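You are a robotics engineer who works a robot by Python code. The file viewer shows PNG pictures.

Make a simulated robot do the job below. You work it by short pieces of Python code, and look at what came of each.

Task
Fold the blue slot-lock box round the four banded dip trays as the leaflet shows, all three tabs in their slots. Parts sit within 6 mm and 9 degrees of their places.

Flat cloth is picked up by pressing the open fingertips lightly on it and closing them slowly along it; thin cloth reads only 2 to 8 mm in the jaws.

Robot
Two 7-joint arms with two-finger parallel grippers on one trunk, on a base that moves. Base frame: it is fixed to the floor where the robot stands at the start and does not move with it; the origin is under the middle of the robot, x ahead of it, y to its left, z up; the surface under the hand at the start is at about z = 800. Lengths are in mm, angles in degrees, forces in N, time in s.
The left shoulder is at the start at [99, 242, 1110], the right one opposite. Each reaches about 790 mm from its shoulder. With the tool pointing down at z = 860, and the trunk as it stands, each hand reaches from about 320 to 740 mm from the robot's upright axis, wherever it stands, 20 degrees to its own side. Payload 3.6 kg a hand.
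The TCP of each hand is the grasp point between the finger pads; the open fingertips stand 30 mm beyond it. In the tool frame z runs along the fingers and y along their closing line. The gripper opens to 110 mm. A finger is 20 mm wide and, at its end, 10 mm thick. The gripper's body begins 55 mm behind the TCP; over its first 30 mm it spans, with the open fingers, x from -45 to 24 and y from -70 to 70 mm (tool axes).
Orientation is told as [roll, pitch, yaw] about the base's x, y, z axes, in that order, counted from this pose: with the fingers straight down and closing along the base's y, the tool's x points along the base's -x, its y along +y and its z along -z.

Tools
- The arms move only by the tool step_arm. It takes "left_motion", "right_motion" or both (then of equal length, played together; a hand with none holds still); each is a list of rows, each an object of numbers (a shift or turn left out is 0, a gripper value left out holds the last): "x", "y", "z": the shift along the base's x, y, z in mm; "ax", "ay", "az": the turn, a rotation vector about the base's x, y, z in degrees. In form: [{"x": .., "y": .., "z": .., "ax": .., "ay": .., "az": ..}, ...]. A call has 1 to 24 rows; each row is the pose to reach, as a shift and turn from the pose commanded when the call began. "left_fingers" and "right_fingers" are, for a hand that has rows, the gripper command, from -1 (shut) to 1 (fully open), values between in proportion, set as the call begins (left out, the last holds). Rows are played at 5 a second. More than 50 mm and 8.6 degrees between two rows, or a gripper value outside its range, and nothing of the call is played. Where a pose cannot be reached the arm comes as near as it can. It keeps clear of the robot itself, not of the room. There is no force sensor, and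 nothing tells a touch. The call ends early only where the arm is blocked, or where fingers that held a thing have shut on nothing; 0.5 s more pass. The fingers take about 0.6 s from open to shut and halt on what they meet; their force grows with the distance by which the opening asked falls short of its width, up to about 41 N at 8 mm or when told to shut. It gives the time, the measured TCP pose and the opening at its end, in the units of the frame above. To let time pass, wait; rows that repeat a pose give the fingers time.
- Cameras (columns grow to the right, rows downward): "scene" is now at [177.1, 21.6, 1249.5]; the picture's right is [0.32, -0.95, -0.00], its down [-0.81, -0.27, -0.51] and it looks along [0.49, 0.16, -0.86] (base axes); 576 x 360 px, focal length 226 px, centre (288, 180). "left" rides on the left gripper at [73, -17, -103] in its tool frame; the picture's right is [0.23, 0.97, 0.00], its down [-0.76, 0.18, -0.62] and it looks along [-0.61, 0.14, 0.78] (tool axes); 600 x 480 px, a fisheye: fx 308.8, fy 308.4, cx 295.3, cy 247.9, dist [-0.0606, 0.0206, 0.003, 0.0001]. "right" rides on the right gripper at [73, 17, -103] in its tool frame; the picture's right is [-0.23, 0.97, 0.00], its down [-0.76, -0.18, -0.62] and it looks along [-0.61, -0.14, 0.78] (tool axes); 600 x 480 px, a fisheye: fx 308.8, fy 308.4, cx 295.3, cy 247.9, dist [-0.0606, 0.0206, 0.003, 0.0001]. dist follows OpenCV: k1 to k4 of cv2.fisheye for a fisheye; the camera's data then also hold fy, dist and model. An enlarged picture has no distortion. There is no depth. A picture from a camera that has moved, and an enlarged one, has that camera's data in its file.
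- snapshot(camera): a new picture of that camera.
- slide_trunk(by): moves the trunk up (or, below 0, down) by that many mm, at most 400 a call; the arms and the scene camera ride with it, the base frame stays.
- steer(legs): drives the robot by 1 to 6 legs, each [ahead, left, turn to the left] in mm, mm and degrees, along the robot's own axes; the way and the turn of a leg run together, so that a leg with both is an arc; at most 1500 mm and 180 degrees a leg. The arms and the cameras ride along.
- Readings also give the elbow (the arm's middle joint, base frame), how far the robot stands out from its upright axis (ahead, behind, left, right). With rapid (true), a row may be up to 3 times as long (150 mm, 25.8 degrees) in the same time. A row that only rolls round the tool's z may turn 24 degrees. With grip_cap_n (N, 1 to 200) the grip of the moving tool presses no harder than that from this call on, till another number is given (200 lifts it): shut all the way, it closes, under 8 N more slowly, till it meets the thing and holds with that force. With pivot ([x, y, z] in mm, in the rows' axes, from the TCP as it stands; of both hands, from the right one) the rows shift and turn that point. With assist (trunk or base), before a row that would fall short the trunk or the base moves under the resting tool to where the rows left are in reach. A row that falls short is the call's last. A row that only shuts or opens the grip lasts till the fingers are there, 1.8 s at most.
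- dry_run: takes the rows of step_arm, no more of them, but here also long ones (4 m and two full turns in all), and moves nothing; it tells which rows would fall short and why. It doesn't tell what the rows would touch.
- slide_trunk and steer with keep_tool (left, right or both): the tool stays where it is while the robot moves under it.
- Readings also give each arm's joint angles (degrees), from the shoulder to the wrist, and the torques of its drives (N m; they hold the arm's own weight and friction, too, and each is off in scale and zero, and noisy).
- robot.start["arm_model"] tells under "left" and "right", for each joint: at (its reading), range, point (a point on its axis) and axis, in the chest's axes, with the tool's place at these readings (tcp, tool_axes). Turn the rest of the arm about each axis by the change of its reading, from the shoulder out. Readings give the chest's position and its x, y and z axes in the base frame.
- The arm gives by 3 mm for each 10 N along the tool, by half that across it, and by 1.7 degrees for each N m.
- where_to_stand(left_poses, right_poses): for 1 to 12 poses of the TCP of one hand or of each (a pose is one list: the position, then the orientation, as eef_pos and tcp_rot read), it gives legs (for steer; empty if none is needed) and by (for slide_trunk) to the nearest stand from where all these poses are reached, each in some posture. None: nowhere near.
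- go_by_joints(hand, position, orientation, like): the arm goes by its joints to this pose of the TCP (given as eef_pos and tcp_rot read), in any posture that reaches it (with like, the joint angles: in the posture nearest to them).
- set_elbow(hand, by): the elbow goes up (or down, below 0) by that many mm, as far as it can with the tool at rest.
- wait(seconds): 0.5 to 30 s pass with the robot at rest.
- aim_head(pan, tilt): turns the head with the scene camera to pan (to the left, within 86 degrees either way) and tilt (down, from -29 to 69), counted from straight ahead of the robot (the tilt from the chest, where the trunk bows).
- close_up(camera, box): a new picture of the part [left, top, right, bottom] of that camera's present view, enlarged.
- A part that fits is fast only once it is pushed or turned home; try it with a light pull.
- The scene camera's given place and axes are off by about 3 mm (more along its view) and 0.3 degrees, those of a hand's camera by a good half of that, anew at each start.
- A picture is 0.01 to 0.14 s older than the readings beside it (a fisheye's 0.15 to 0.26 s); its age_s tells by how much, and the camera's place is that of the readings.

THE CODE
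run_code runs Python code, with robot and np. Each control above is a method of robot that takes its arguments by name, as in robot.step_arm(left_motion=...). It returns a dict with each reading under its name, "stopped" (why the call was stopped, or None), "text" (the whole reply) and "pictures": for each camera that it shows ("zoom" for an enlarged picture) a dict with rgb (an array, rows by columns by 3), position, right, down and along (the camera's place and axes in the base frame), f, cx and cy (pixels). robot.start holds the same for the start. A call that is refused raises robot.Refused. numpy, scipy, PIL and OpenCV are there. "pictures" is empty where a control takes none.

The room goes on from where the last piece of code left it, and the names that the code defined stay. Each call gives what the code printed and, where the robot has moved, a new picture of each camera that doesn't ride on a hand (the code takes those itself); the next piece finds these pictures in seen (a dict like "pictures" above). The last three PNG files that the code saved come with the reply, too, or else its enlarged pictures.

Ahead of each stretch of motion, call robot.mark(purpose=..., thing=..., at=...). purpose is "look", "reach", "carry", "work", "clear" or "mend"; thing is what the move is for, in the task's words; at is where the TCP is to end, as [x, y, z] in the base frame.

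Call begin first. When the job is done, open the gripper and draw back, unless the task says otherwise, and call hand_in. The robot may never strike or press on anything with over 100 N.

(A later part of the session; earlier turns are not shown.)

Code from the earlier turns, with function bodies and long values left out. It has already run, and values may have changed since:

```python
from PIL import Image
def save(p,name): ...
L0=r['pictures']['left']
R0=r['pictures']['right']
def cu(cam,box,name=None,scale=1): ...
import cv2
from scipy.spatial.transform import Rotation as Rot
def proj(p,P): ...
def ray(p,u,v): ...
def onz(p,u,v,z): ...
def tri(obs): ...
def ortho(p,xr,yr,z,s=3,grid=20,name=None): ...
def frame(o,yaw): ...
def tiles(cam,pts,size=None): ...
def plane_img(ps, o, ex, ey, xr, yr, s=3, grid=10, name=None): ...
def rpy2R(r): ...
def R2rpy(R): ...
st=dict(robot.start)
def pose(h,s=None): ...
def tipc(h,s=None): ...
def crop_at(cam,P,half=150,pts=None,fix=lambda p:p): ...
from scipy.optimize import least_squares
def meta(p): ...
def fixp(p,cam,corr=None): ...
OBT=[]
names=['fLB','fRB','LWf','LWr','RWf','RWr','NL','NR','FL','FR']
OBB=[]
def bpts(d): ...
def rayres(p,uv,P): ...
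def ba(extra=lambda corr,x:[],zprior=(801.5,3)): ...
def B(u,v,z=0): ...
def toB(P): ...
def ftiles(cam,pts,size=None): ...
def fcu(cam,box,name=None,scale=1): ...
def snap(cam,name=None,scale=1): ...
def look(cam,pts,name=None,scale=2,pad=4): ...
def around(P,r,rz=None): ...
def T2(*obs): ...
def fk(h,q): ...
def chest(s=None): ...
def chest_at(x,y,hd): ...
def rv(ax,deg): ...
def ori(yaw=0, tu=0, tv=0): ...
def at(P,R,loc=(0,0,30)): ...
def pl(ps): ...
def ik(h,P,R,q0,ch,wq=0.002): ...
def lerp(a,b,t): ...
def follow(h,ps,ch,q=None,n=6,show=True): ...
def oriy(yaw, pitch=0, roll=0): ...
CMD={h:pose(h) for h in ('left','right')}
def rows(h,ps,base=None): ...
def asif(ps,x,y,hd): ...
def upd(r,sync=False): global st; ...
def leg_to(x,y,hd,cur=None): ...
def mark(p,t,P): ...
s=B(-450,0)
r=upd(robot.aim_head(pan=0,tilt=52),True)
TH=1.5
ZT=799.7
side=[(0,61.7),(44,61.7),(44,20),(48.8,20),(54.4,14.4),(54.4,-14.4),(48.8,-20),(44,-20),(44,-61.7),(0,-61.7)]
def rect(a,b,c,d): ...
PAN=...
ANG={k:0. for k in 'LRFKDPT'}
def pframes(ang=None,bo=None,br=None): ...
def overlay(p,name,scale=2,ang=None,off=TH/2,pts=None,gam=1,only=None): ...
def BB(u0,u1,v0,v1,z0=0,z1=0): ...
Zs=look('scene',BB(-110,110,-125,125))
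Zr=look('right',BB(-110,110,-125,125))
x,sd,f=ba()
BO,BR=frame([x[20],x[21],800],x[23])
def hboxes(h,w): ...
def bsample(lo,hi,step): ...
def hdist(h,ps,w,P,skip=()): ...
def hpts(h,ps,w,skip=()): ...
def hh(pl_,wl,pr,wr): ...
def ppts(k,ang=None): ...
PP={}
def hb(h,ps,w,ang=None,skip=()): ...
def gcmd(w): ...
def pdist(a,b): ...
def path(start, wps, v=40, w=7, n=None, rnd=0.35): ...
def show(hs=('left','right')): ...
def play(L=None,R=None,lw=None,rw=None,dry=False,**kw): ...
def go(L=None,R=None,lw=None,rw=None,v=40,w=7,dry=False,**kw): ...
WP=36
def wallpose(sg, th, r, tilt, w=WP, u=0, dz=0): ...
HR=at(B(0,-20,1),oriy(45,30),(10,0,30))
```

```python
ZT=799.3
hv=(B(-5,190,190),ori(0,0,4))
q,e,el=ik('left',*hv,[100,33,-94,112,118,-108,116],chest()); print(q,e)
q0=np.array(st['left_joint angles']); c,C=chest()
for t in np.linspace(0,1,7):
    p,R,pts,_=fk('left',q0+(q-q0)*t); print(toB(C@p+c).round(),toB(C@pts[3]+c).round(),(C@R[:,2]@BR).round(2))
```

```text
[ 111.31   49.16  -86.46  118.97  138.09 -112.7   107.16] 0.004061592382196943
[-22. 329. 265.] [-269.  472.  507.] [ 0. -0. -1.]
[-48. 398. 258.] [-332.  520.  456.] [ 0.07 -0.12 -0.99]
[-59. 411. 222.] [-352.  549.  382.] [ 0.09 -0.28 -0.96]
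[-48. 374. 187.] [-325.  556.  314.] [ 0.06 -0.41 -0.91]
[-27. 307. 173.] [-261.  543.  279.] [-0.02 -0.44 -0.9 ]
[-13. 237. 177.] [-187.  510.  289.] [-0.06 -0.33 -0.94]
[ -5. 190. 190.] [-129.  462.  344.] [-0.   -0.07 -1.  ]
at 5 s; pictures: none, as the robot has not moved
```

```python
pL=wallpose(1,0,58.5,4,dz=14)
mark('reach','left side wall of the box',pL[0])
r=upd(robot.go_by_joints(hand='left',position=list(map(float,hv[0])),orientation=list(map(float,R2rpy(hv[1]))),like=list(map(float,q))))
CMD['left']=hv; show()
HR=at(B(0,-28,15),oriy(45,30),(10,0,30))
go([wallpose(1,0,62,4,dz=60),pL],[(HR[0]+[0,0,50],HR[1]),HR],dry=True)
```

```text
left tcp(box) [ -4.59 190.37 189.4 ] err [ 0.41  0.37 -0.6 ] rot err [-0.2   0.1   0.19] w 109.8 q [ 112.   49.  -88.  119.  138. -112.  106.]
right tcp(box) [-36.85 -24.87 274.1 ] err [ 0.09 -0.04  0.  ] rot err [0. 0. 0.] w 110.0 q [ 132.   19.  -93.  106.  -97.  108. -128.]
11 rows; every row is in reach
at 9 s; pictures: scene
```

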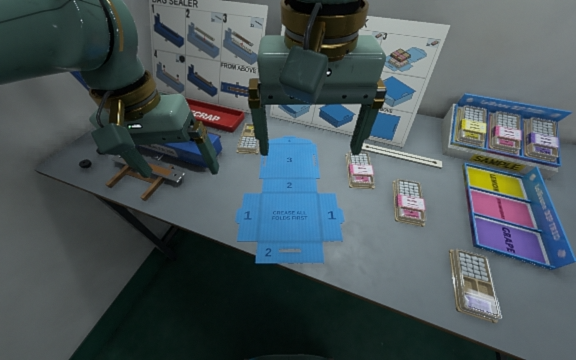

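```python
Zl1=look('left',BB(-110,110,-125,125))
go([wallpose(1,0,62,4,dz=60),pL],[(HR[0]+[0,0,50],HR[1]),HR],lw=WP,rw=40)
Zl2=look('left',BB(-65,65,-10,125)); Zr2=look('right',BB(-65,65,-125,10))
overlay(Zl1,'a.png'); overlay(Zl2,'b.png',pts=tipc('left')); overlay(Zr2,'c.png',pts=tipc('right'));
print(st['right_joint torques'],st['left_joint torques'])
```

```text
["left joints allow a turn about the tool's z of: [310.0, -70.0]", "right joints allow a turn about the tool's z of: [330.0, -90.0]"]
left tcp(box) [ -0.17 111.58  46.2 ] err [-0.17  0.14  0.97] rot err [-0.1   0.1   0.19] w 36.1 q [ 94.  35. -93. 114. 110. -98. 109.]
right tcp(box) [ -6.53 -32.    44.2 ] err [-2.05  0.48 -1.78] rot err [-0.07  0.07  0.09] w 40.1 q [ 105.   30. -113.  126. -148.   65. -132.]
[12.8, 0.28, 5.91, 0.33, -0.19, -0.3, -0.2] [13.61, -0.07, 8.34, 1.85, 0.16, -0.12, 0.16]
at 13 s; pictures: scene, a.png, b.png, c.png
```

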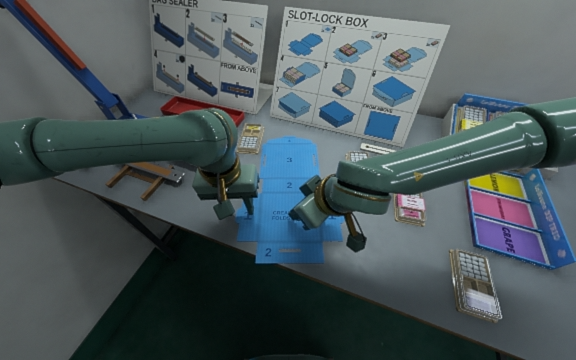

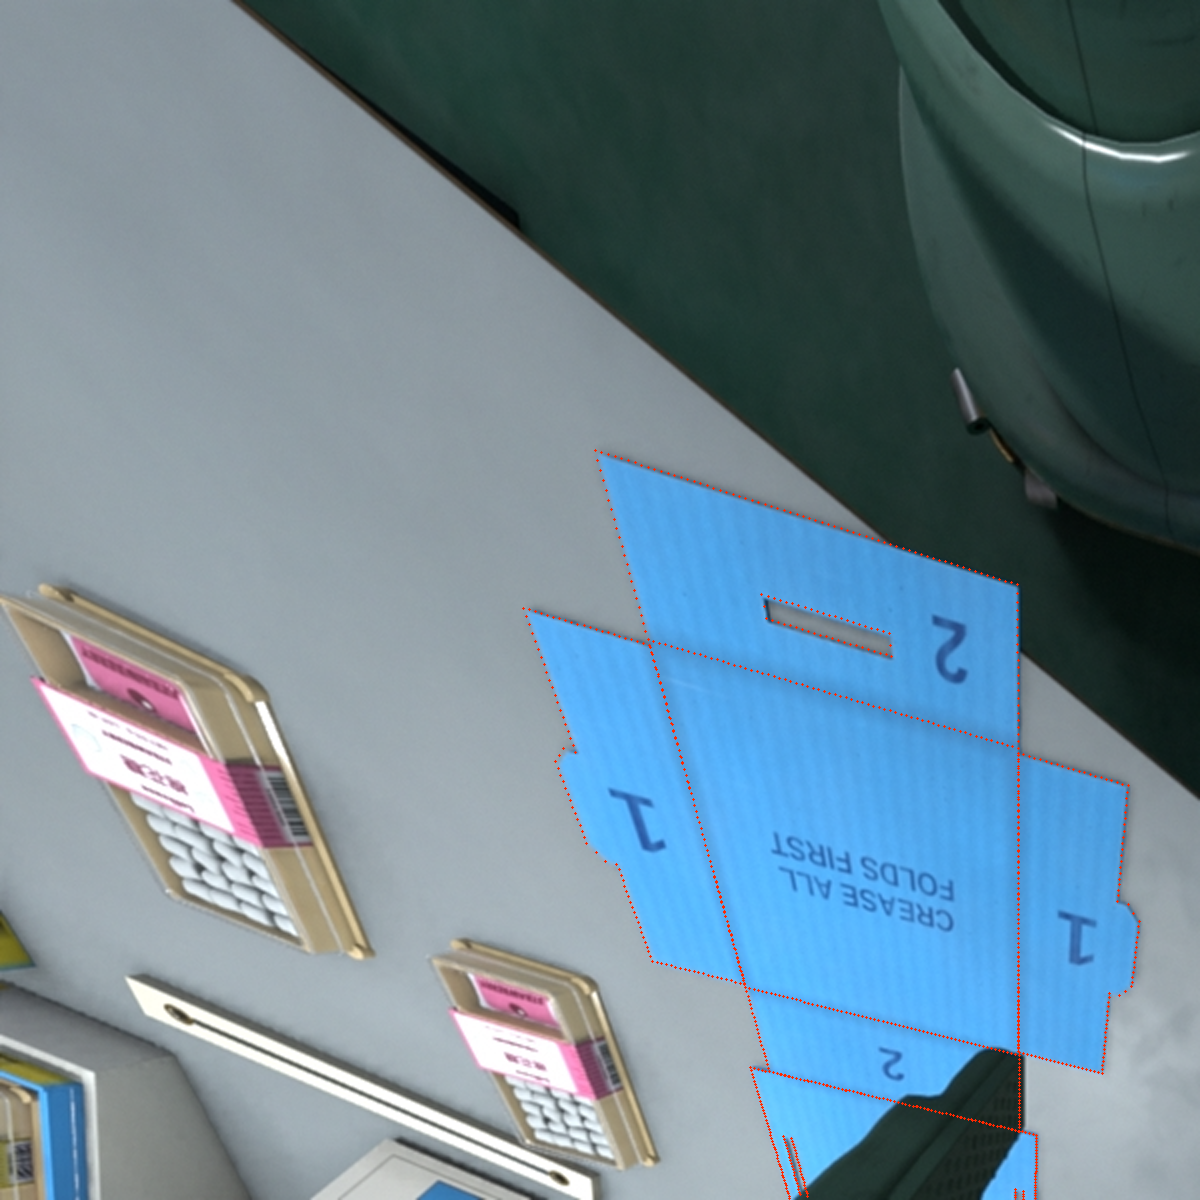

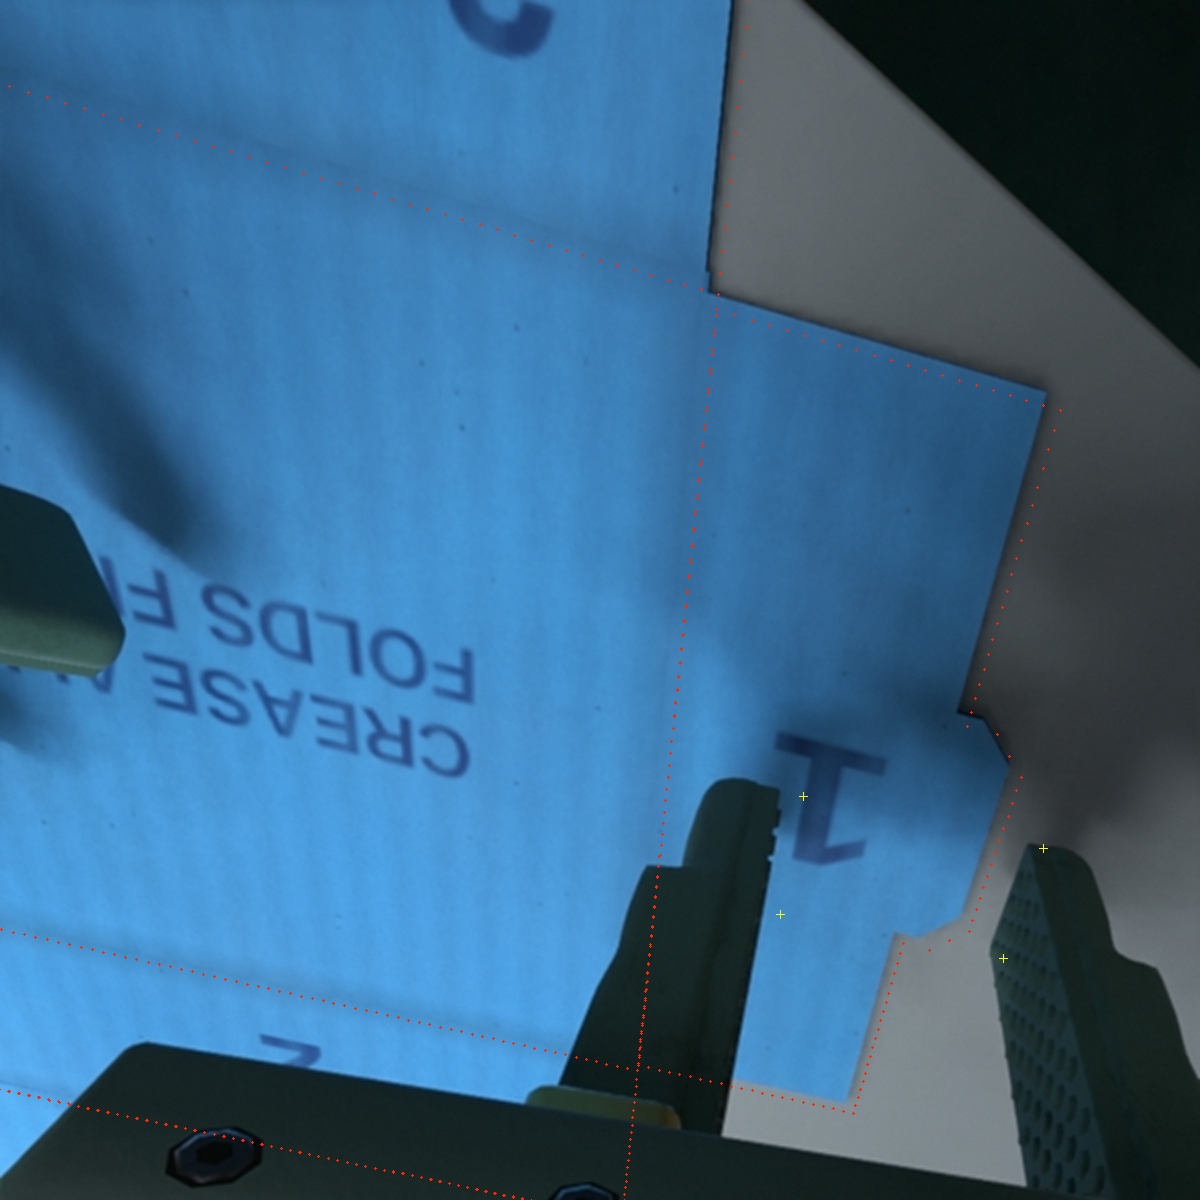

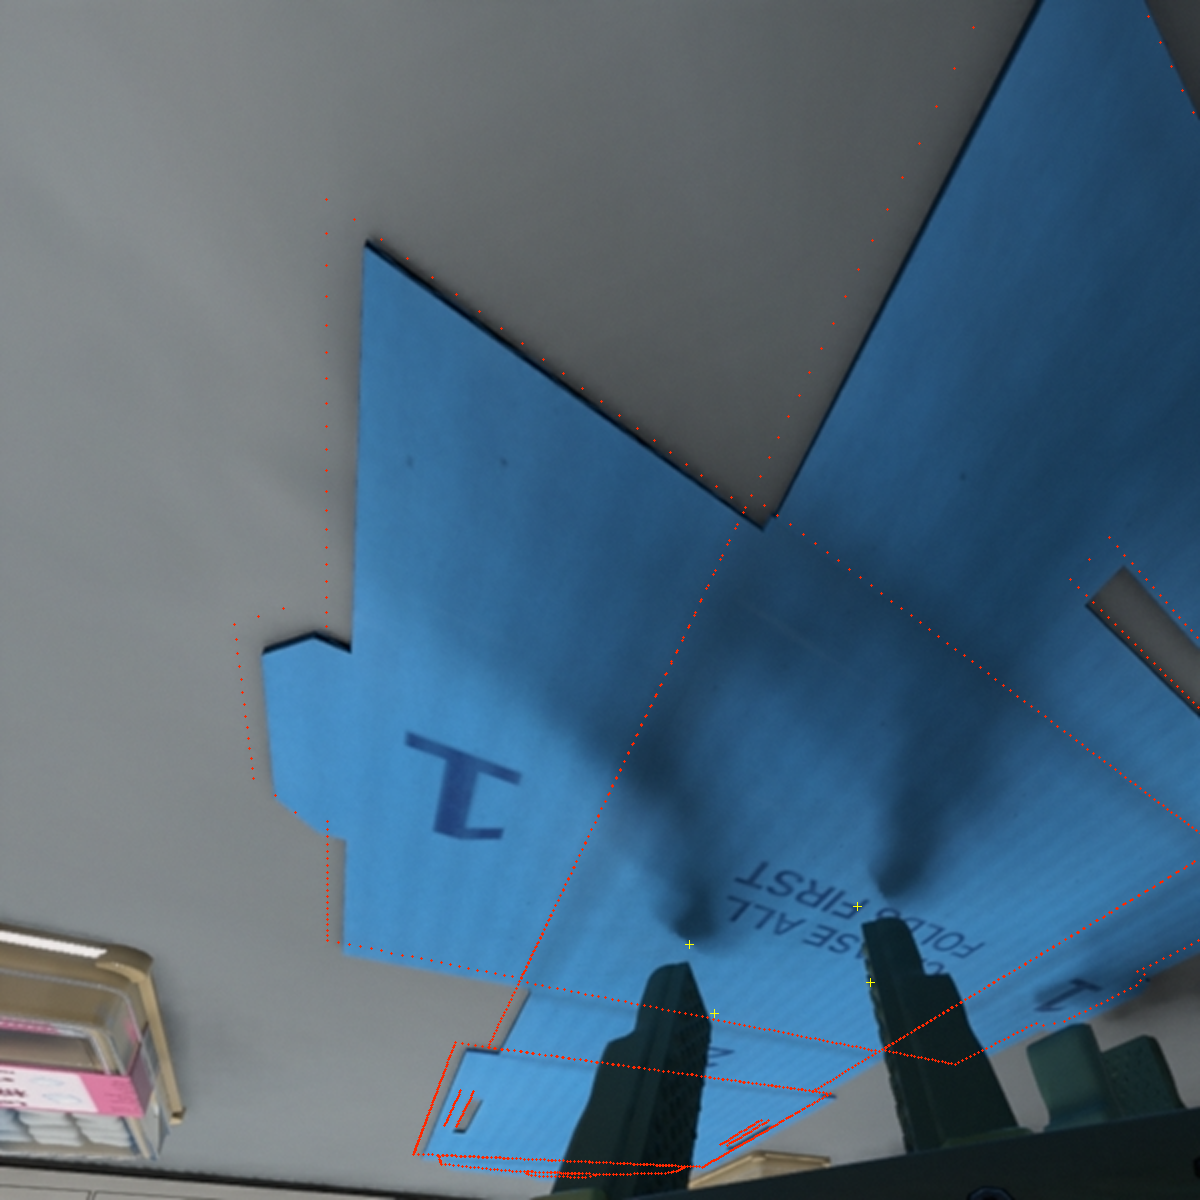

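```python
def camR(p): 
    A=np.stack([p['right'],p['down'],p['along']],1); return Rot.from_matrix(A).as_matrix()
MNT={}
for h,p in (('left',L0),('right',R0)):
    t,R=pose(h,robot.start); MNT[h]=(R.T@(p['position']-t),R.T@camR(p)); print(MNT[h][0])
def cam2pose(h,p):
    p=p.get('raw',p); R=camR(p)@MNT[h][1].T; return p['position']-R@MNT[h][0],R
def now(hs=('left','right'),pr=True):
    for h in hs:
        p,R=cam2pose(h,robot.snapshot(camera=h)['pictures'][h]); st[h+'_eef_pos']=p; st[h+'_tcp_rot']=R2rpy(R)
    if pr: show(hs)
now()
Zl2=look('left',BB(-65,65,-10,125)); Zr2=look('right',BB(-65,65,-125,10))
overlay(Zl2,'b.png',pts=tipc('left')); overlay(Zr2,'c.png',pts=tipc('right'));
cu('scene',[272,10,400,90],'a.png',2.5);
```

```text
[  73.31  -14.99 -104.5 ]
[  73.68   16.9  -102.67]
left tcp(box) [ -0.16 108.56  44.72] err [-0.16 -2.88 -0.51] rot err [-0.12  0.14  0.22] w 36.1 q [ 94.  35. -93. 114. 110. -98. 109.]
right tcp(box) [ -4.15 -30.43  46.46] err [0.34 2.05 0.48] rot err [-0.11  0.08  0.22] w 40.1 q [ 105.   30. -113.  126. -148.   65. -132.]
at 13 s; pictures: b.png, c.png, a.png
```

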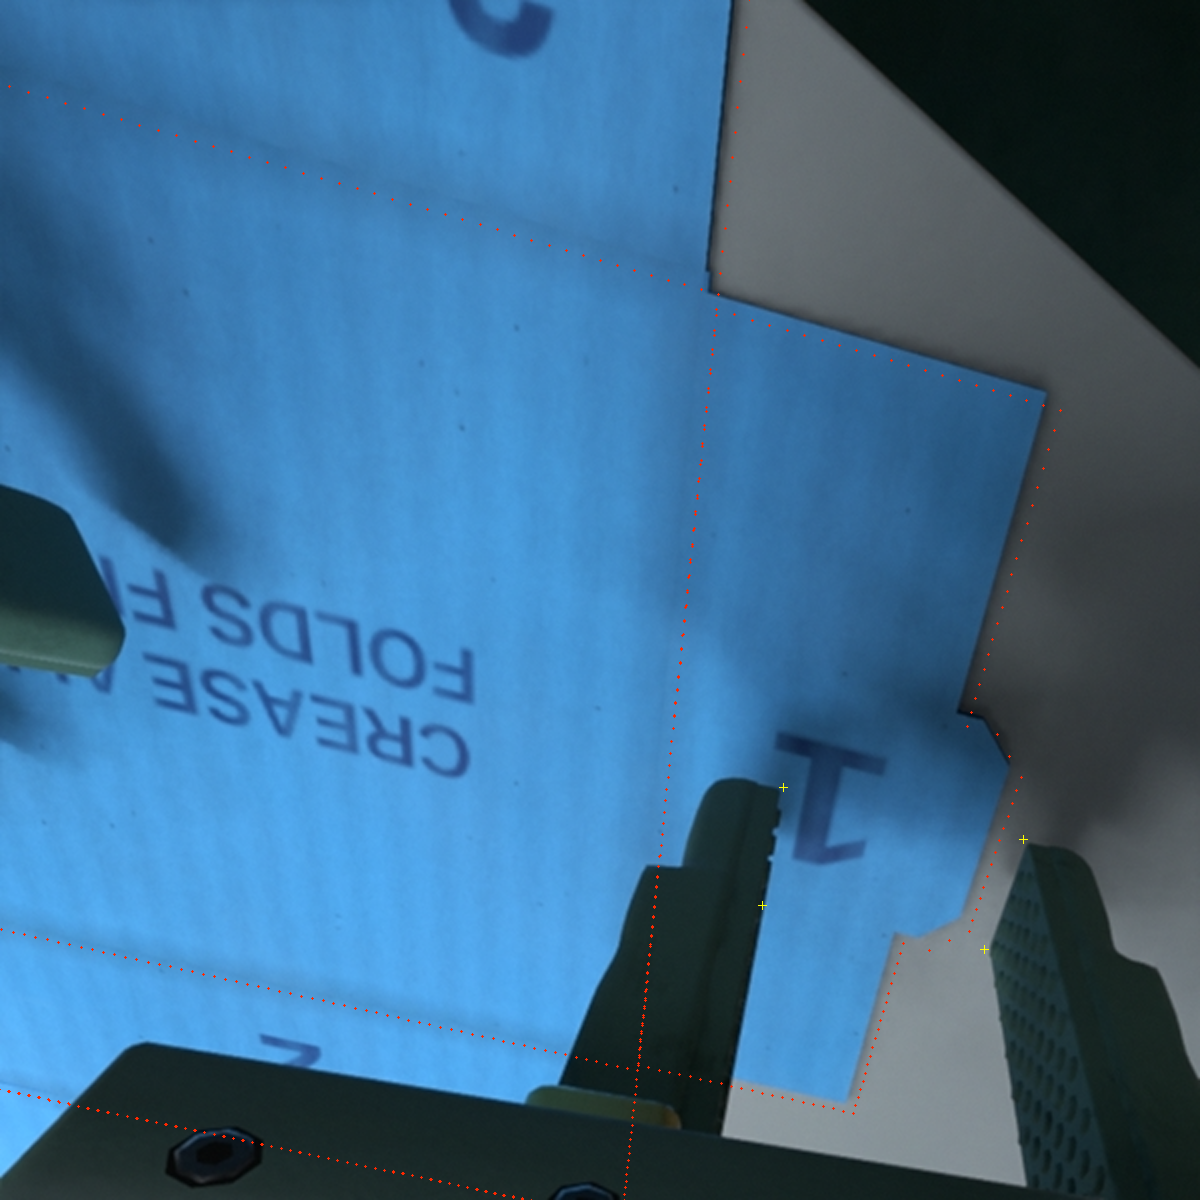

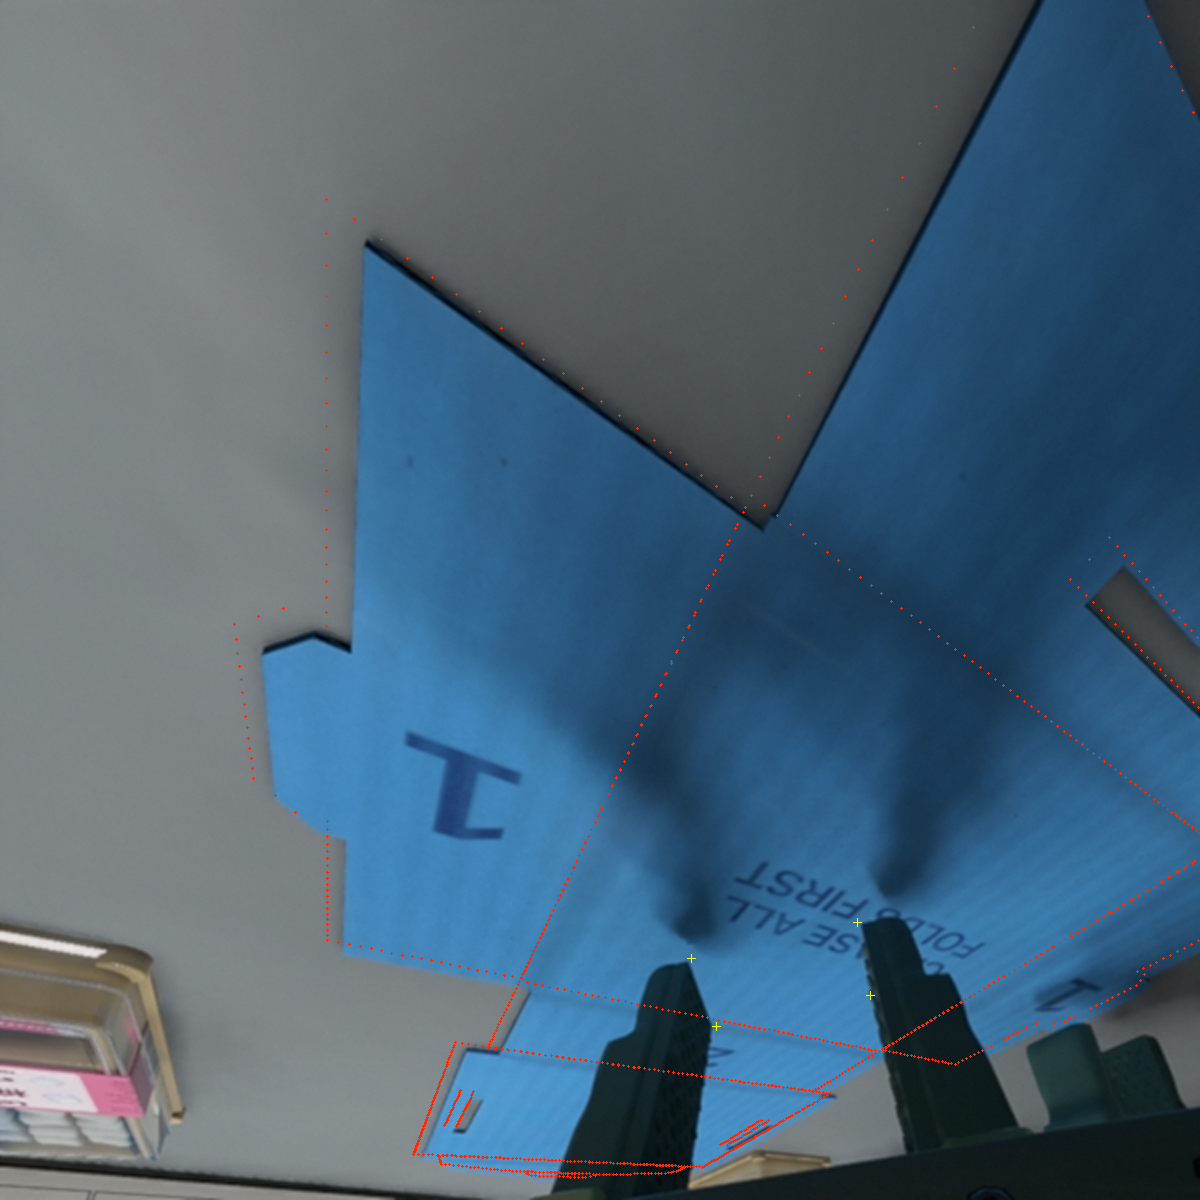

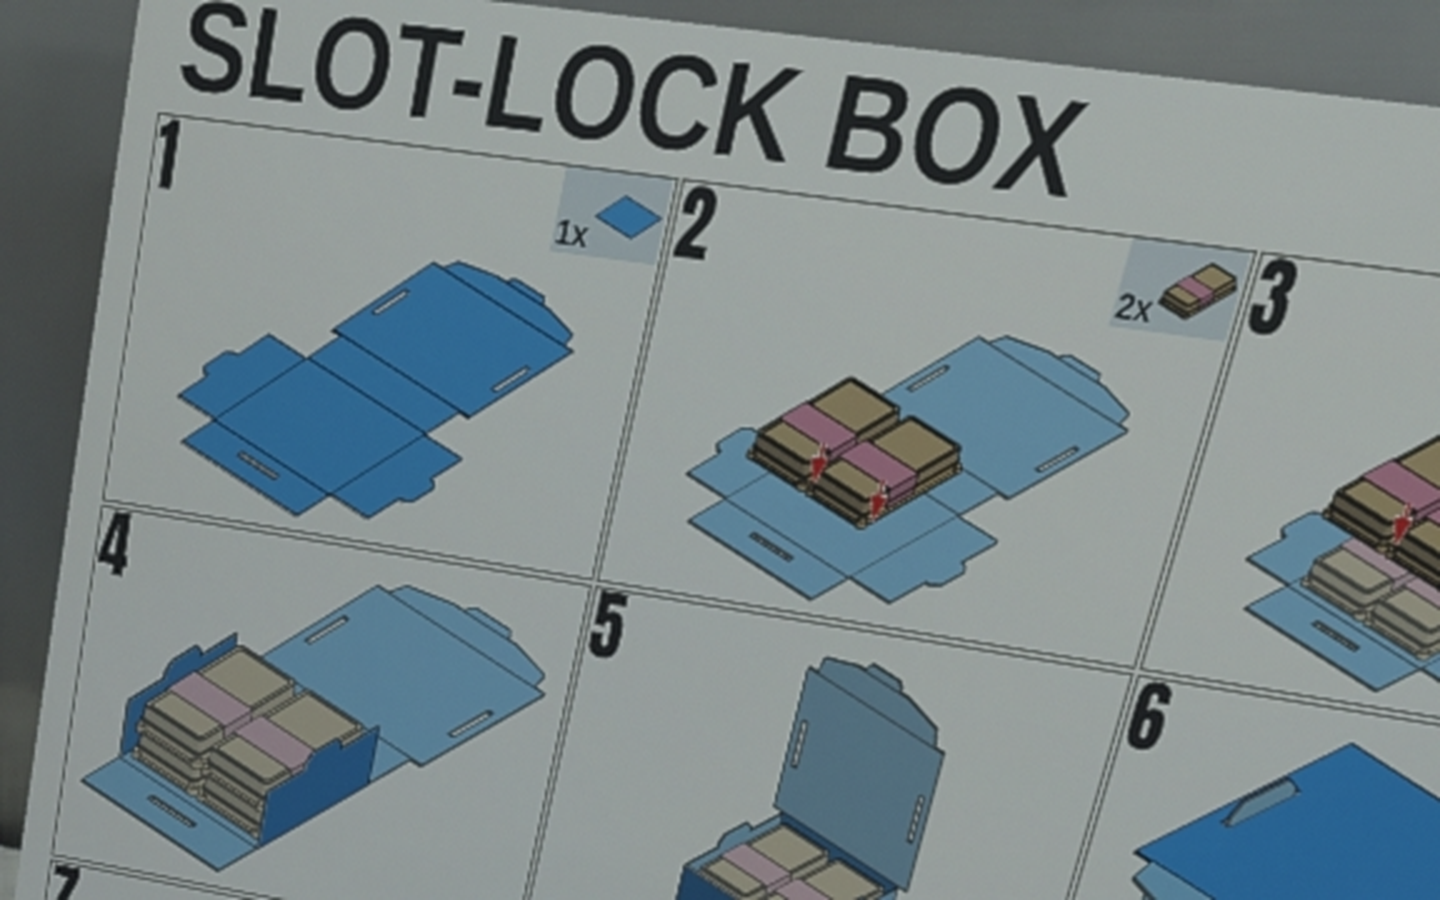

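```python
def mk(pb,rerr,Rc): return (BO+BR@np.array(pb), Rot.from_rotvec(np.radians(BR@np.array(rerr))).as_matrix()@Rc)
PZl1=mk([-4.59,190.37,189.4],[-.2,.1,.19],hv[1]); PZl2=mk([-.17,111.58,46.2],[-.1,.1,.19],CMD['left'][1]); PZr2=mk([-6.53,-32,44.2],[-.07,.07,.09],CMD['right'][1])
PZr=(np.array([337.9,413.8,1074.1]),rpy2R([.1,.1,25.3]))
for h,p,(t,R) in (('left',L0,pose('left',robot.start)),('left',Zl1['raw'],PZl1),('left',Zl2['raw'],PZl2),('right',R0,pose('right',robot.start)),('right',Zr['raw'],PZr),('right',Zr2['raw'],PZr2)):
    print(h,R.T@(p['position']-t),np.degrees(Rot.from_matrix(R.T@camR(p)@MNT[h][1].T).as_rotvec()))
```

```text
left [  73.31  -14.99 -104.5 ] [0. 0. 0.]
left [  71.67  -18.08 -103.33] [-0.09  0.17 -0.01]
left [  73.23  -17.91 -102.86] [ 0.02  0.04 -0.03]
right [  73.68   16.9  -102.67] [0. 0. 0.]
right [  73.28   16.59 -102.54] [ 0.09 -0.06 -0.09]
right [  70.11   16.07 -103.3 ] [-0.04  0.03 -0.13]
at 13 s; pictures: none, as the robot has not moved
```

```python
M0={'left':np.array([73,-17,-103.]),'right':np.array([73,17,-103.])}
def fromtcp(h,p,ps):
    q=dict(p); t,R=ps; q['position']=t+R@M0[h]; q['right'],q['down'],q['along']=(R@MNT[h][1]).T; return q
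def bpts(d):
    fw,fy,sx,sy,l0,l1,ly=d
    return dict(fLB=(-fw,fy),fRB=(-fw,-fy),LWf=(-sx,sy),LWr=(sx,sy),RWf=(-sx,-sy),RWr=(sx,-sy),NL=(l0,ly),NR=(l0,-ly),FL=(l1,ly),FR=(l1,-ly),Ltf=(-20,sy),Ltr=(20,sy),Rtf=(-20,-sy),Rtr=(20,-sy))
P1={'left':(np.array([429.0,323.4,1064.7]),rpy2R([.1,.1,.1])),'right':(np.array([411.5,-30.3,1073.5]),rpy2R([0,.1,0]))}
OBB0=[(c,p,uv,n,(PZr if p is Zr['raw'] else P1.get(c))) for c,p,uv,n in OBB]; OBT0=list(OBT)
for Z,ps,d in ((Zl1,PZl1,dict(fRB=(598,453),fLB=(1019,587),RWf=(527,611),RWr=(653,961),LWf=(1129,787),LWr=(1104,1074),NR=(752,1069),NL=(1037,1136))),
 (Zl2,PZl2,dict(LWf=(1046,393),LWr=(847,1104),Ltf=(958,712),Ltr=(894,933))),
 (Zr2,PZr2,dict(RWf=(364,246),RWr=(343,953),Rtf=(351,655),Rtr=(346,839),NR=(466,1052),FR=(421,1158)))):
    for n,q in d.items(): OBB0.append((Z['cam'],Z['raw'],np.array(q)/2,n,ps))
RES={}
for hyp in ('cam','tcp'):
    if hyp=='tcp':
        OBB=[(c,p if c=='scene' else fromtcp(c,p,ps),uv,n) for c,p,uv,n,ps in OBB0]
        OBT=[(c,p if c=='scene' else fromtcp(c,p,ps),uv,ps,w,a,b) for c,p,uv,ps,w,a,b in OBT0]
    else:
        OBB=[(c,p,uv,n) for c,p,uv,n,ps in OBB0]
        def tp(ps):
            h='left' if ps[0][1]>100 else 'right'; return (ps[0]+ps[1]@(MNT[h][0]-M0[h]),ps[1])
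        OBT=[(c,p,uv,tp(ps),w,a,b) for c,p,uv,ps,w,a,b in OBT0]
    x,sd,f=ba(); RES[hyp]=x; print(hyp); print(x[:18].reshape(3,6)); print(x[18:]); print((f**2).sum(),abs(f).max())
```

```text
cam
[[ 1.   -3.03 -0.92  0.27 -0.1   0.43]
 [-0.43  3.27 -1.    0.17 -0.22 -0.  ]
 [-1.12  0.49 -2.04  0.03  0.02  0.17]]
[  1.4   -0.7  358.89 451.94 804.19  24.93 107.72  69.05  61.71 112.95 109.27 239.94  78.86]
184.54683501186196 3.289846122776008
tcp
[[ 2.42 -3.35  1.99  0.04 -0.2   0.39]
 [-1.25  2.55  0.38  0.19  0.03  0.11]
 [-0.84  0.11  0.04  0.14 -0.08  0.  ]]
[  0.98  -0.1  359.31 452.09 800.54  24.91 108.11  69.32  61.94 113.43 109.41 240.06  79.13]
218.02536871116808 3.3317726573767383
at 13 s; pictures: none, as the robot has not moved
```

```python
# views: id -> (cam, estimates of TCP position, R)
def vid(c,p,ps):
    return c+('%d'%round(p['position'][1]) if c=='scene' else '%d_%d'%(round(ps[0][1]),round(ps[0][2])))
OT=[(c,p,uv,ps,w,a,b,('left' if ps[0][1]>100 else 'right')) for c,p,uv,ps,w,a,b in OBT0]
OT+=[('left',Zl2['raw'],np.array(q)/2,PZl2,18.05,a,b,'left') for q,a,b in (((779,788),1,-1),((1029,841),1,1),((989,950),-1,1))]
OT+=[('right',Zr2['raw'],np.array(q)/2,PZr2,20.05,a,b,'right') for q,a,b in (((687,961),1,-1),((712,1025),-1,-1),((861,923),1,1))]
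V={}
for c,p,uv,n,ps in OBB0: V.setdefault(vid(c,p,ps),(c,p,ps))
ids=list(V); print(ids)
cm={vid('left',None,PZl1):hv[0],vid('left',None,PZl2):CMD['left'][0],vid('right',None,PZr2):CMD['right'][0]}
def res(x):
    corr={c:x[6*i:6*i+6] for i,c in enumerate(('scene','left','right'))}; r=[]; D={k:x[31+3*i:34+3*i] for i,k in enumerate(ids)}
    r+=list(x[:6]/[2.5,2.5,4,.25,.25,.25])+list(x[6:12]/[1.4,1.4,2,.15,.15,.15])+list(x[12:18]/[1.4,1.4,2,.15,.15,.15])+[(x[18]-.5)/.3,x[19]/.3,(x[22]-801.5)/3]
    for k,(c,p,ps) in V.items():
        r+=list(D[k]/1.)
        if c!='scene': r+=list((ps[0]+D[k]+ps[1]@M0[c]-p['position'])/1.)
        if k in cm: r+=list((ps[0]+D[k]-cm[k])/1.)
    def cam(c,p,ps):
        q=fixp(p if c=='scene' else fromtcp(c,p,ps),c,corr); q['position']=q['position']+D[vid(c,p,ps)]; return q
    for c,p,uv,ps,w,a,b,h in OT: r+=list(rayres(cam(c,p,ps),uv,ps[0]+D[vid(h,None,ps)]+ps[1]@[10*a,b*(w+x[18]),30+x[19]])/(.35 if c=='scene' else .2))
    oo,RR=frame(x[20:23],x[23]); Bp=bpts(x[24:31])
    for c,p,uv,n,ps in OBB0: r+=list(rayres(cam(c,p,ps),uv,oo+RR@[*Bp[n],0])/.3)
    return np.array(r)
s=least_squares(res,np.r_[RES['tcp'],np.zeros(3*len(ids))]); x=s.x; sd=np.sqrt(np.diag(np.linalg.inv(s.jac.T@s.jac)))
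print(x[:18].reshape(3,6)); print(x[18:31],sd[18:31]); print((s.fun**2).sum())
for i,k in enumerate(ids):
    c,p,ps=V[k]; d=x[31+3*i:34+3*i]
    print(k,'true-reading',d,*([] if c=='scene' else ['true-cam',ps[0]+d+ps[1]@M0[c]-p['position']]),*(['true-cmd',ps[0]+d-cm[k]] if k in cm else []))
XB=x
```

```text
['scene32', 'left323_1065', 'right-30_1074', 'scene345', 'right414_1074', 'left623_989', 'left553_846', 'right420_844']
[[ 0.91 -2.53  0.05  0.24 -0.11  0.35]
 [-1.04  2.12  0.79  0.04 -0.04  0.01]
 [-0.84 -0.25  0.44  0.03  0.03  0.09]]
[  0.88  -0.05 359.6  452.52 801.65  24.95 107.98  69.15  61.82 113.36 109.35 240.41  79.1 ] [0.09 0.28 0.34 0.32 0.53 0.05 0.17 0.13 0.1  0.15 0.19 0.38 0.12]
116.92197634912327
scene32 true-reading [ 0.58 -0.3   0.02]
left323_1065 true-reading [-0.52  1.45  1.12] true-cam [-0.21 -0.55 -0.38]
right-30_1074 true-reading [-0.63  0.14  0.46] true-cam [0.05 0.14 0.79]
scene345 true-reading [-0.24  0.27  0.32]
right414_1074 true-reading [ 0.28 -0.7  -0.15] true-cam [ 0.36 -0.21  0.31]
left623_989 true-reading [ 0.24 -0.8  -0.3 ] true-cam [-1.4  -0.41 -0.7 ] true-cmd [ 0.46 -0.29 -0.9 ]
left553_846 true-reading [ 0.21  0.88 -0.11] true-cam [ 0.04  1.8  -0.03] true-cmd [-0.    0.94  0.86]
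right420_844 true-reading [ 1.51 -0.01  0.72] true-cam [-0.17 -1.91 -0.98] true-cmd [-0.55 -0.44 -1.06]
at 13 s; pictures: none, as the robot has not moved
```

```python
CORR={c:XB[6*i:6*i+6] for i,c in enumerate(('scene','left','right'))}
for h in MNT: MNT[h]=(M0[h],MNT[h][1])
BO,BR=frame([XB[20],XB[21],800],XB[23]); ZT=800.
HV=69.15; HU=63.4
side=[(0,61.8),(44.2,61.8),(44.2,20),(49,20),(54.7,14.4),(54.7,-14.4),(49,-20),(44.2,-20),(44.2,-61.8),(0,-61.8)]
PAN={'base':(None,0,0,[rect(-HU,HU,-HV,HV)]),
'L':('base',90,HV,[side]),'R':('base',-90,HV,[side]),
'F':('base',180,HU,[rect(0,44.6,-HV,HV),rect(16,22.1,-22.4,22.4)]),
'K':('base',0,HU,[rect(0,45.9,-HV,HV)]),
'D':('K',0,45.9,[rect(0,131.1,-79.1,79.1),rect(41.8,85,66.8,71.5),rect(41.8,85,-71.5,-66.8)]),
'P':('D',0,131.1,[[(0,68.3),(16,65),(25.5,28),(25.5,-28),(16,-65),(0,-68.3)]]),
'T':('P',0,25.5,[[(0,20),(3,20),(8.5,16),(8.5,-16),(3,-20),(0,-20)]])}; PP={}
def wallpose(sg,th,r,tilt,w=WP,u=0,dz=0):
    t=np.radians(th); return at(B(u,sg*(HV+r*np.cos(t)),TH/2+r*np.sin(t)+dz),ori(0,0,sg*tilt),(0,sg*w/2,30))
def hold(sg,u,v,z,yaw=45,pitch=30): return at(B(u,v,z),oriy(-sg*yaw,pitch),(10,0,30))
Lr=[wallpose(1,0,58,3,dz=6),wallpose(1,0,57.5,2.5,dz=1),wallpose(1,0,57,2.5,dz=-1.7),wallpose(1,0,56,2.5,dz=-2),wallpose(1,0,54.3,2.5,dz=-2),wallpose(1,0,52.7,2.5,dz=-2)]
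Rr=[hold(-1,0,-28,z) for z in (7,2,-1,-3)]
mark('work','crease the left side wall',Lr[-1][0])
play(Lr,Rr); now(); print(st['right_joint torques'],st['left_joint torques'])
Z=look('left',BB(-30,30,85,140,0,10)); overlay(Z,'a.png',1.5,pts=tipc('left'),gam=.7);
```

```text
["left joints allow a turn about the tool's z of: [300.0, -70.0]", "right joints allow a turn about the tool's z of: [330.0, -90.0]"]
left tcp(box) [  0.65 105.22  31.  ] err [0.65 0.05 1.49] rot err [0.1  0.1  0.25] w 35.5 q [ 92.  33. -95. 112. 108. -98. 110.]
right tcp(box) [ -5.74 -33.2   32.2 ] err [-1.26 -0.72  4.22] rot err [ 0.16 -0.4   0.05] w 40.1 q [ 103.   30. -114.  125. -151.   65. -131.]
left tcp(box) [ -0.11 106.64  30.78] err [-0.11  1.46  1.28] rot err [0.17 0.17 0.27] w 35.5 q [ 92.  33. -95. 112. 108. -98. 110.]
right tcp(box) [ -4.22 -31.85  33.25] err [0.26 0.63 5.27] rot err [ 0.06 -0.42  0.12] w 40.1 q [ 103.   30. -114.  125. -151.   65. -131.]
[8.84, -0.59, 2.55, 1.31, 0.6, -0.13, -0.18] [12.42, -2.06, 7.5, 1.7, 0.23, 0.34, 0.2]
at 14 s; pictures: scene, a.png
```

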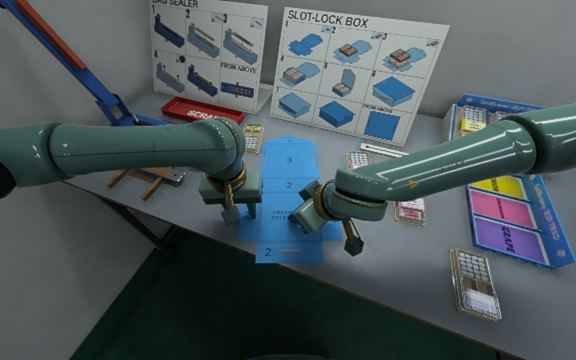

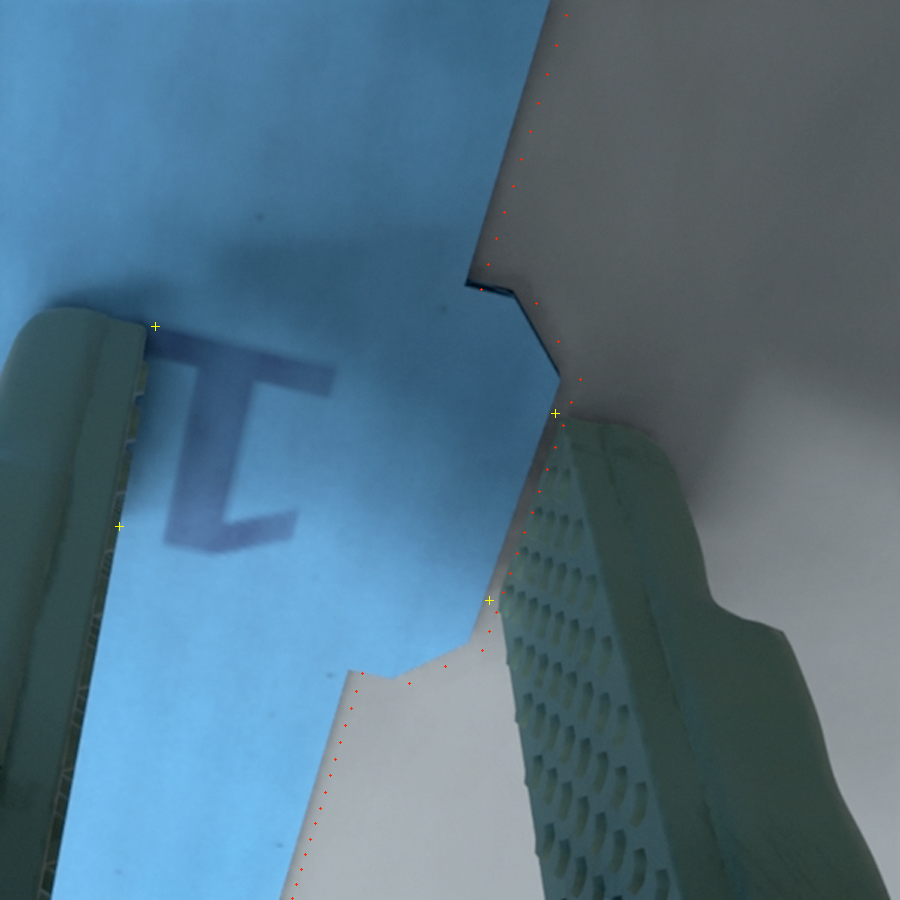

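```python
Zs2=look('scene',BB(-110,110,-125,125)); overlay(Zs2,'a.png',pts=tipc('left'),gam=.7)
Zr3=look('right',BB(-65,65,-125,10)); overlay(Zr3,'b.png',1.5,pts=tipc('right'),gam=.7);
```

```text
at 14 s; pictures: a.png, b.png
```

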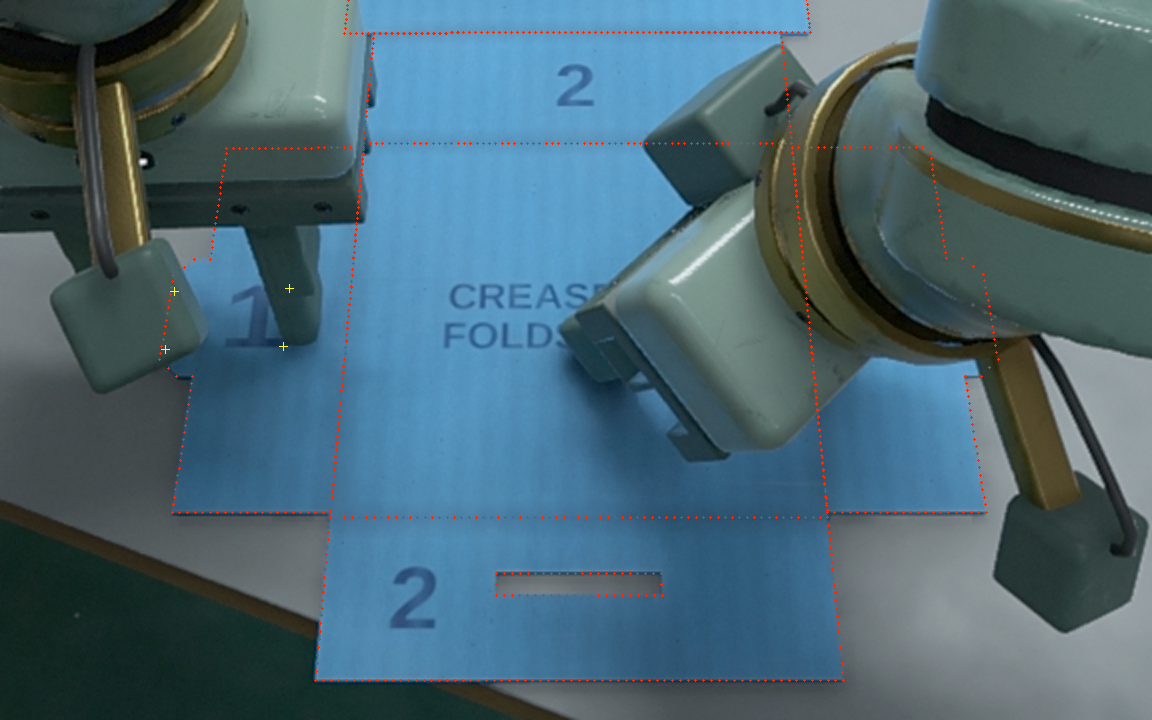

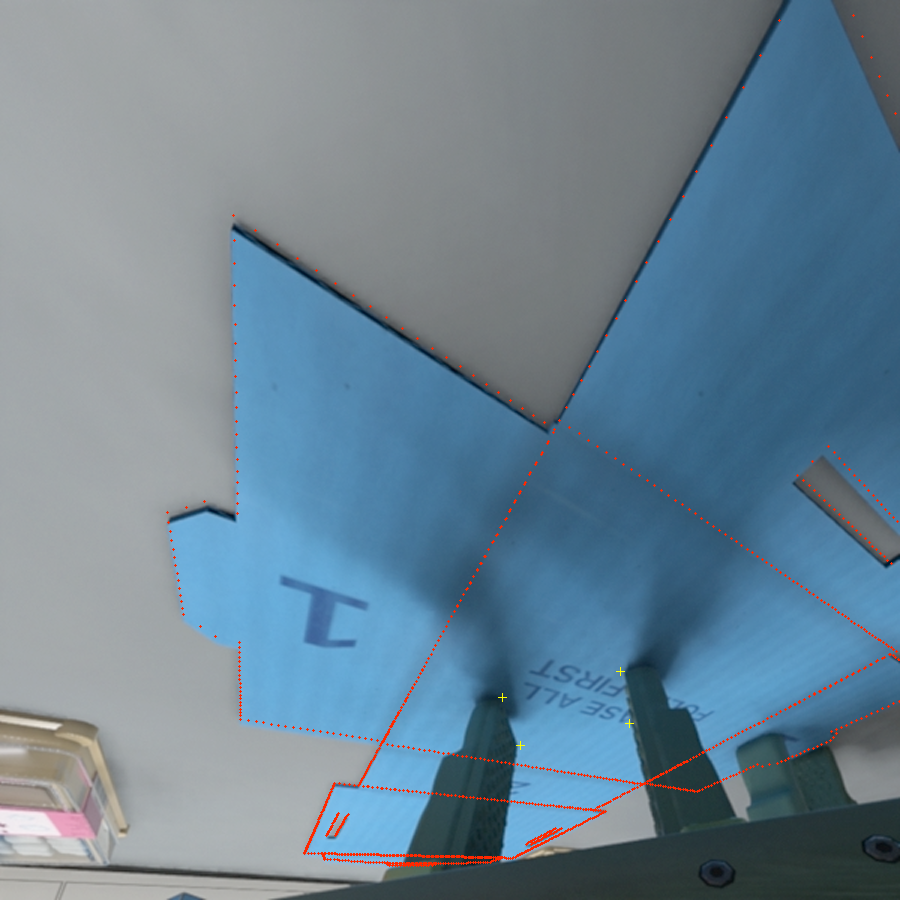

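```python
def force(h,dt,loc=(0,0,30)):
    c,C=chest(); p,R,pts,axs=fk(h,st[h+'_joint angles']); P=p+R@np.array(loc); J=np.cross(axs,P-pts)/1000
    wt=1/np.array([.5,.5,.4,.3,.1,.1,.1]); F=np.linalg.lstsq(J*wt[:,None],np.array(dt)*wt,rcond=None)[0]
    return (C@F)@BR,np.array(dt)-J@F
print(force('left',np.array(st['left_joint torques'])-[13.61,-0.07,8.34,1.85,0.16,-0.12,0.16],(0,18,30)))
print(force('right',np.array(st['right_joint torques'])-[12.8,0.28,5.91,0.33,-0.19,-0.3,-0.2]))
def pnp(p,obs,scale):
    # camera shift so that known points fall on their pixels
    A=np.zeros((3,3)); b=np.zeros(3)
    for P,q in obs:
        d=ray(p,q[0]/scale,q[1]/scale); M=(np.eye(3)-np.outer(d,d))/.25**2; A+=M; b+=M@(P-p['position'])
    A+=np.eye(3)/1.2**2; d=np.linalg.solve(A,b); q=dict(p); q['position']=p['position']+d
    return q,d
q,d=pnp(Z,[(B(-20,113.35,1.5),(464,286)),(B(20,113.35,1.5),(348,670))],1.5); print(d@BR)
print([toB(onz(q,u/1.5,v/1.5,801.5)) for u,v in [(560,378),(470,643),(512,295),(391,678)]], toB(tipc('left')+d))
c,C=chest()
for h in CMD: print(toB(C@fk(h,st[h+'_joint angles'])[0]+c))
```

```text
(array([ 0.34, -2.87, -4.42]), array([ 0.25, -0.98, -0.2 , -0.2 ,  0.03, -0.06,  0.05]))
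(array([-1.88,  1.92, -8.8 ]), array([-0.27,  0.22, -0.38,  0.35, -0.14,  0.01,  0.02]))
[-0.12  1.37  0.19]
[array([-14.17, 123.57,   1.5 ]), array([ 13.92, 123.89,   1.5 ]), array([-20.23, 117.38,   1.5 ]), array([ 19.83, 117.62,   1.5 ])] [[-10.23  89.01   1.75]
 [  9.77  89.11   1.69]
 [-10.4  124.48   0.31]
 [  9.6  124.58   0.25]]
[ -0.31 106.64  31.77]
[ -5.03 -31.88  33.18]
at 14 s; pictures: none, as the robot has not moved
```

```python
TL0=np.array([13.61,-0.07,8.34,1.85,0.16,-0.12,0.16]); TR0=np.array([12.8,0.28,5.91,0.33,-0.19,-0.3,-0.2])
play([wallpose(1,0,51.3,2.5,dz=-1.8),wallpose(1,0,50.2,2.5,dz=-1.6)],[hold(-1,0,-28,-4)]); now()
print(force('left',st['left_joint torques']-TL0,(0,18,30)),force('right',st['right_joint torques']-TR0))
Z=look('left',BB(-30,30,85,140,0,10)); overlay(Z,'a.png',1.5,pts=tipc('left'),gam=.7);
```

```text
["left joints allow a turn about the tool's z of: [300.0, -70.0]", "right joints allow a turn about the tool's z of: [330.0, -90.0]"]
left tcp(box) [  0.8 104.6  31. ] err [0.8  1.92 1.09] rot err [0.3  0.1  0.25] w 36.0 q [ 93.  33. -95. 112. 109. -98. 110.]
right tcp(box) [ -5.74 -33.2   32.1 ] err [-1.26 -0.72  5.12] rot err [ 0.1  -0.47 -0.  ] w 40.1 q [ 103.   30. -114.  125. -152.   65. -131.]
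left tcp(box) [ -0.35 105.74  31.83] err [-0.35  3.07  1.92] rot err [0.43 0.18 0.44] w 36.0 q [ 93.  33. -95. 112. 109. -98. 110.]
right tcp(box) [ -4.18 -31.86  33.22] err [0.31 0.63 6.24] rot err [ 0.06 -0.46  0.12] w 40.1 q [ 103.   30. -114.  125. -152.   65. -131.]
(array([ 0.67, -7.18, -2.48]), array([ 0.35, -1.16, -0.26, -0.26,  0.04, -0.07,  0.06])) (array([ -2.08,   2.63, -11.04]), array([-0.08,  0.21, -0.39,  0.26, -0.1 , -0.  ,  0.04]))
at 15 s; pictures: scene, a.png
```

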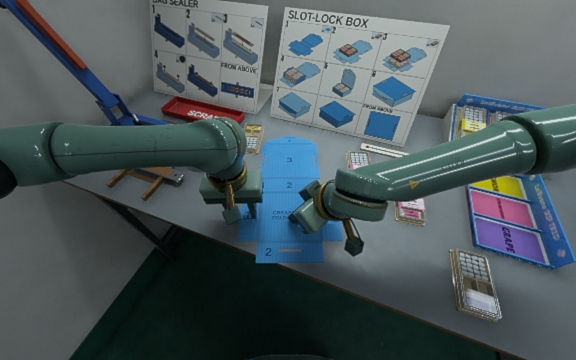

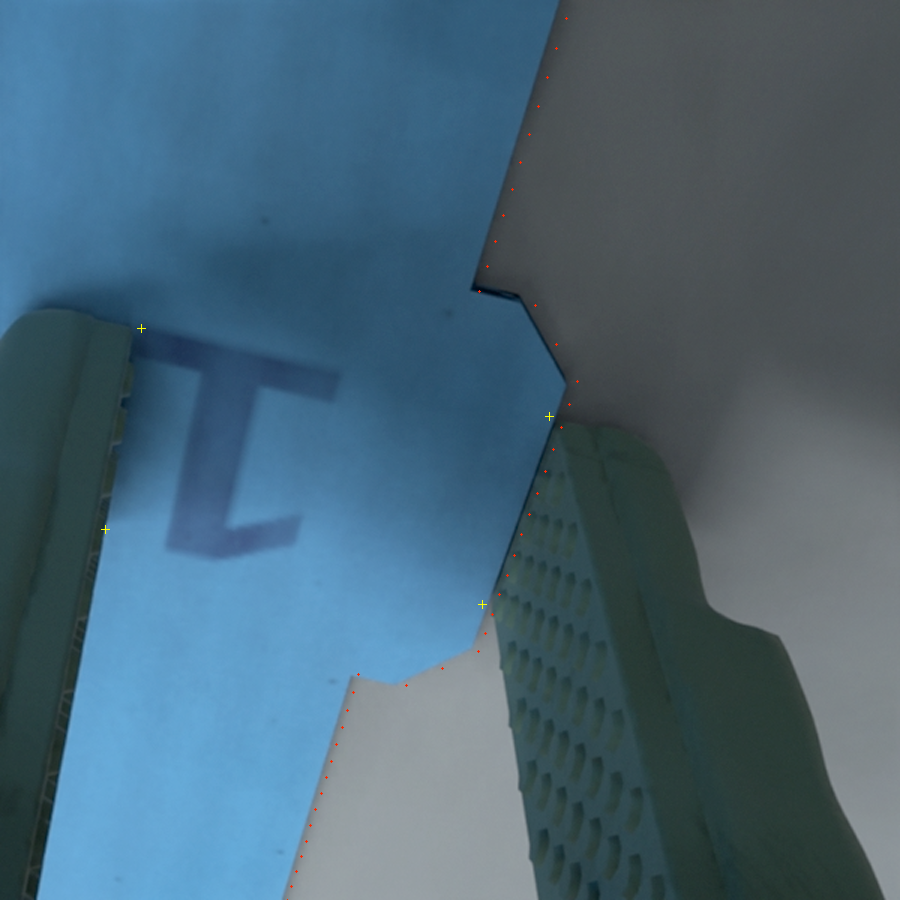

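```python
def sh(ps,du=0,dv=0,dz=0): return (ps[0]+BR@[du,dv,dz],ps[1])
Lr=[sh(wallpose(1,th,np.interp(th,[0,90],[51.5,52.2]),np.interp(th,[0,100],[2.5,10])),0,-1.3,-.7) for th in (3,11,22,34,46,58,70,82,93,100)]
mark('work','crease the left side wall',Lr[-1][0])
play(Lr); now(('left',)); print(force('left',st['left_joint torques']-TL0,(0,18,30)))
Z=look('left',BB(-65,65,40,125,0,55)); overlay(Z,'a.png',1.5,ang={'L':100},pts=tipc('left'),gam=.7);
Z2=look('right',BB(-65,65,40,125,0,55)); overlay(Z2,'b.png',1.5,ang={'L':100},gam=.7);
```

```text
["left joints allow a turn about the tool's z of: [310.0, -110.0]"]
left tcp(box) [-1.57 45.93 83.8 ] err [-1.57 -0.34 -0.33] rot err [0.2  0.1  0.15] w 36.0 q [ 96.  27. -89. 111. 114. -96. 113.]
left tcp(box) [-0.66 45.09 85.27] err [-0.66 -1.18  1.14] rot err [0.19 0.11 0.12] w 36.0 q [ 96.  27. -89. 111. 114. -96. 113.]
(array([ 0.44, -1.24, -0.03]), array([-0.26,  0.02,  0.19, -0.03,  0.  , -0.01, -0.01]))
at 17 s; pictures: scene, a.png, b.png
```

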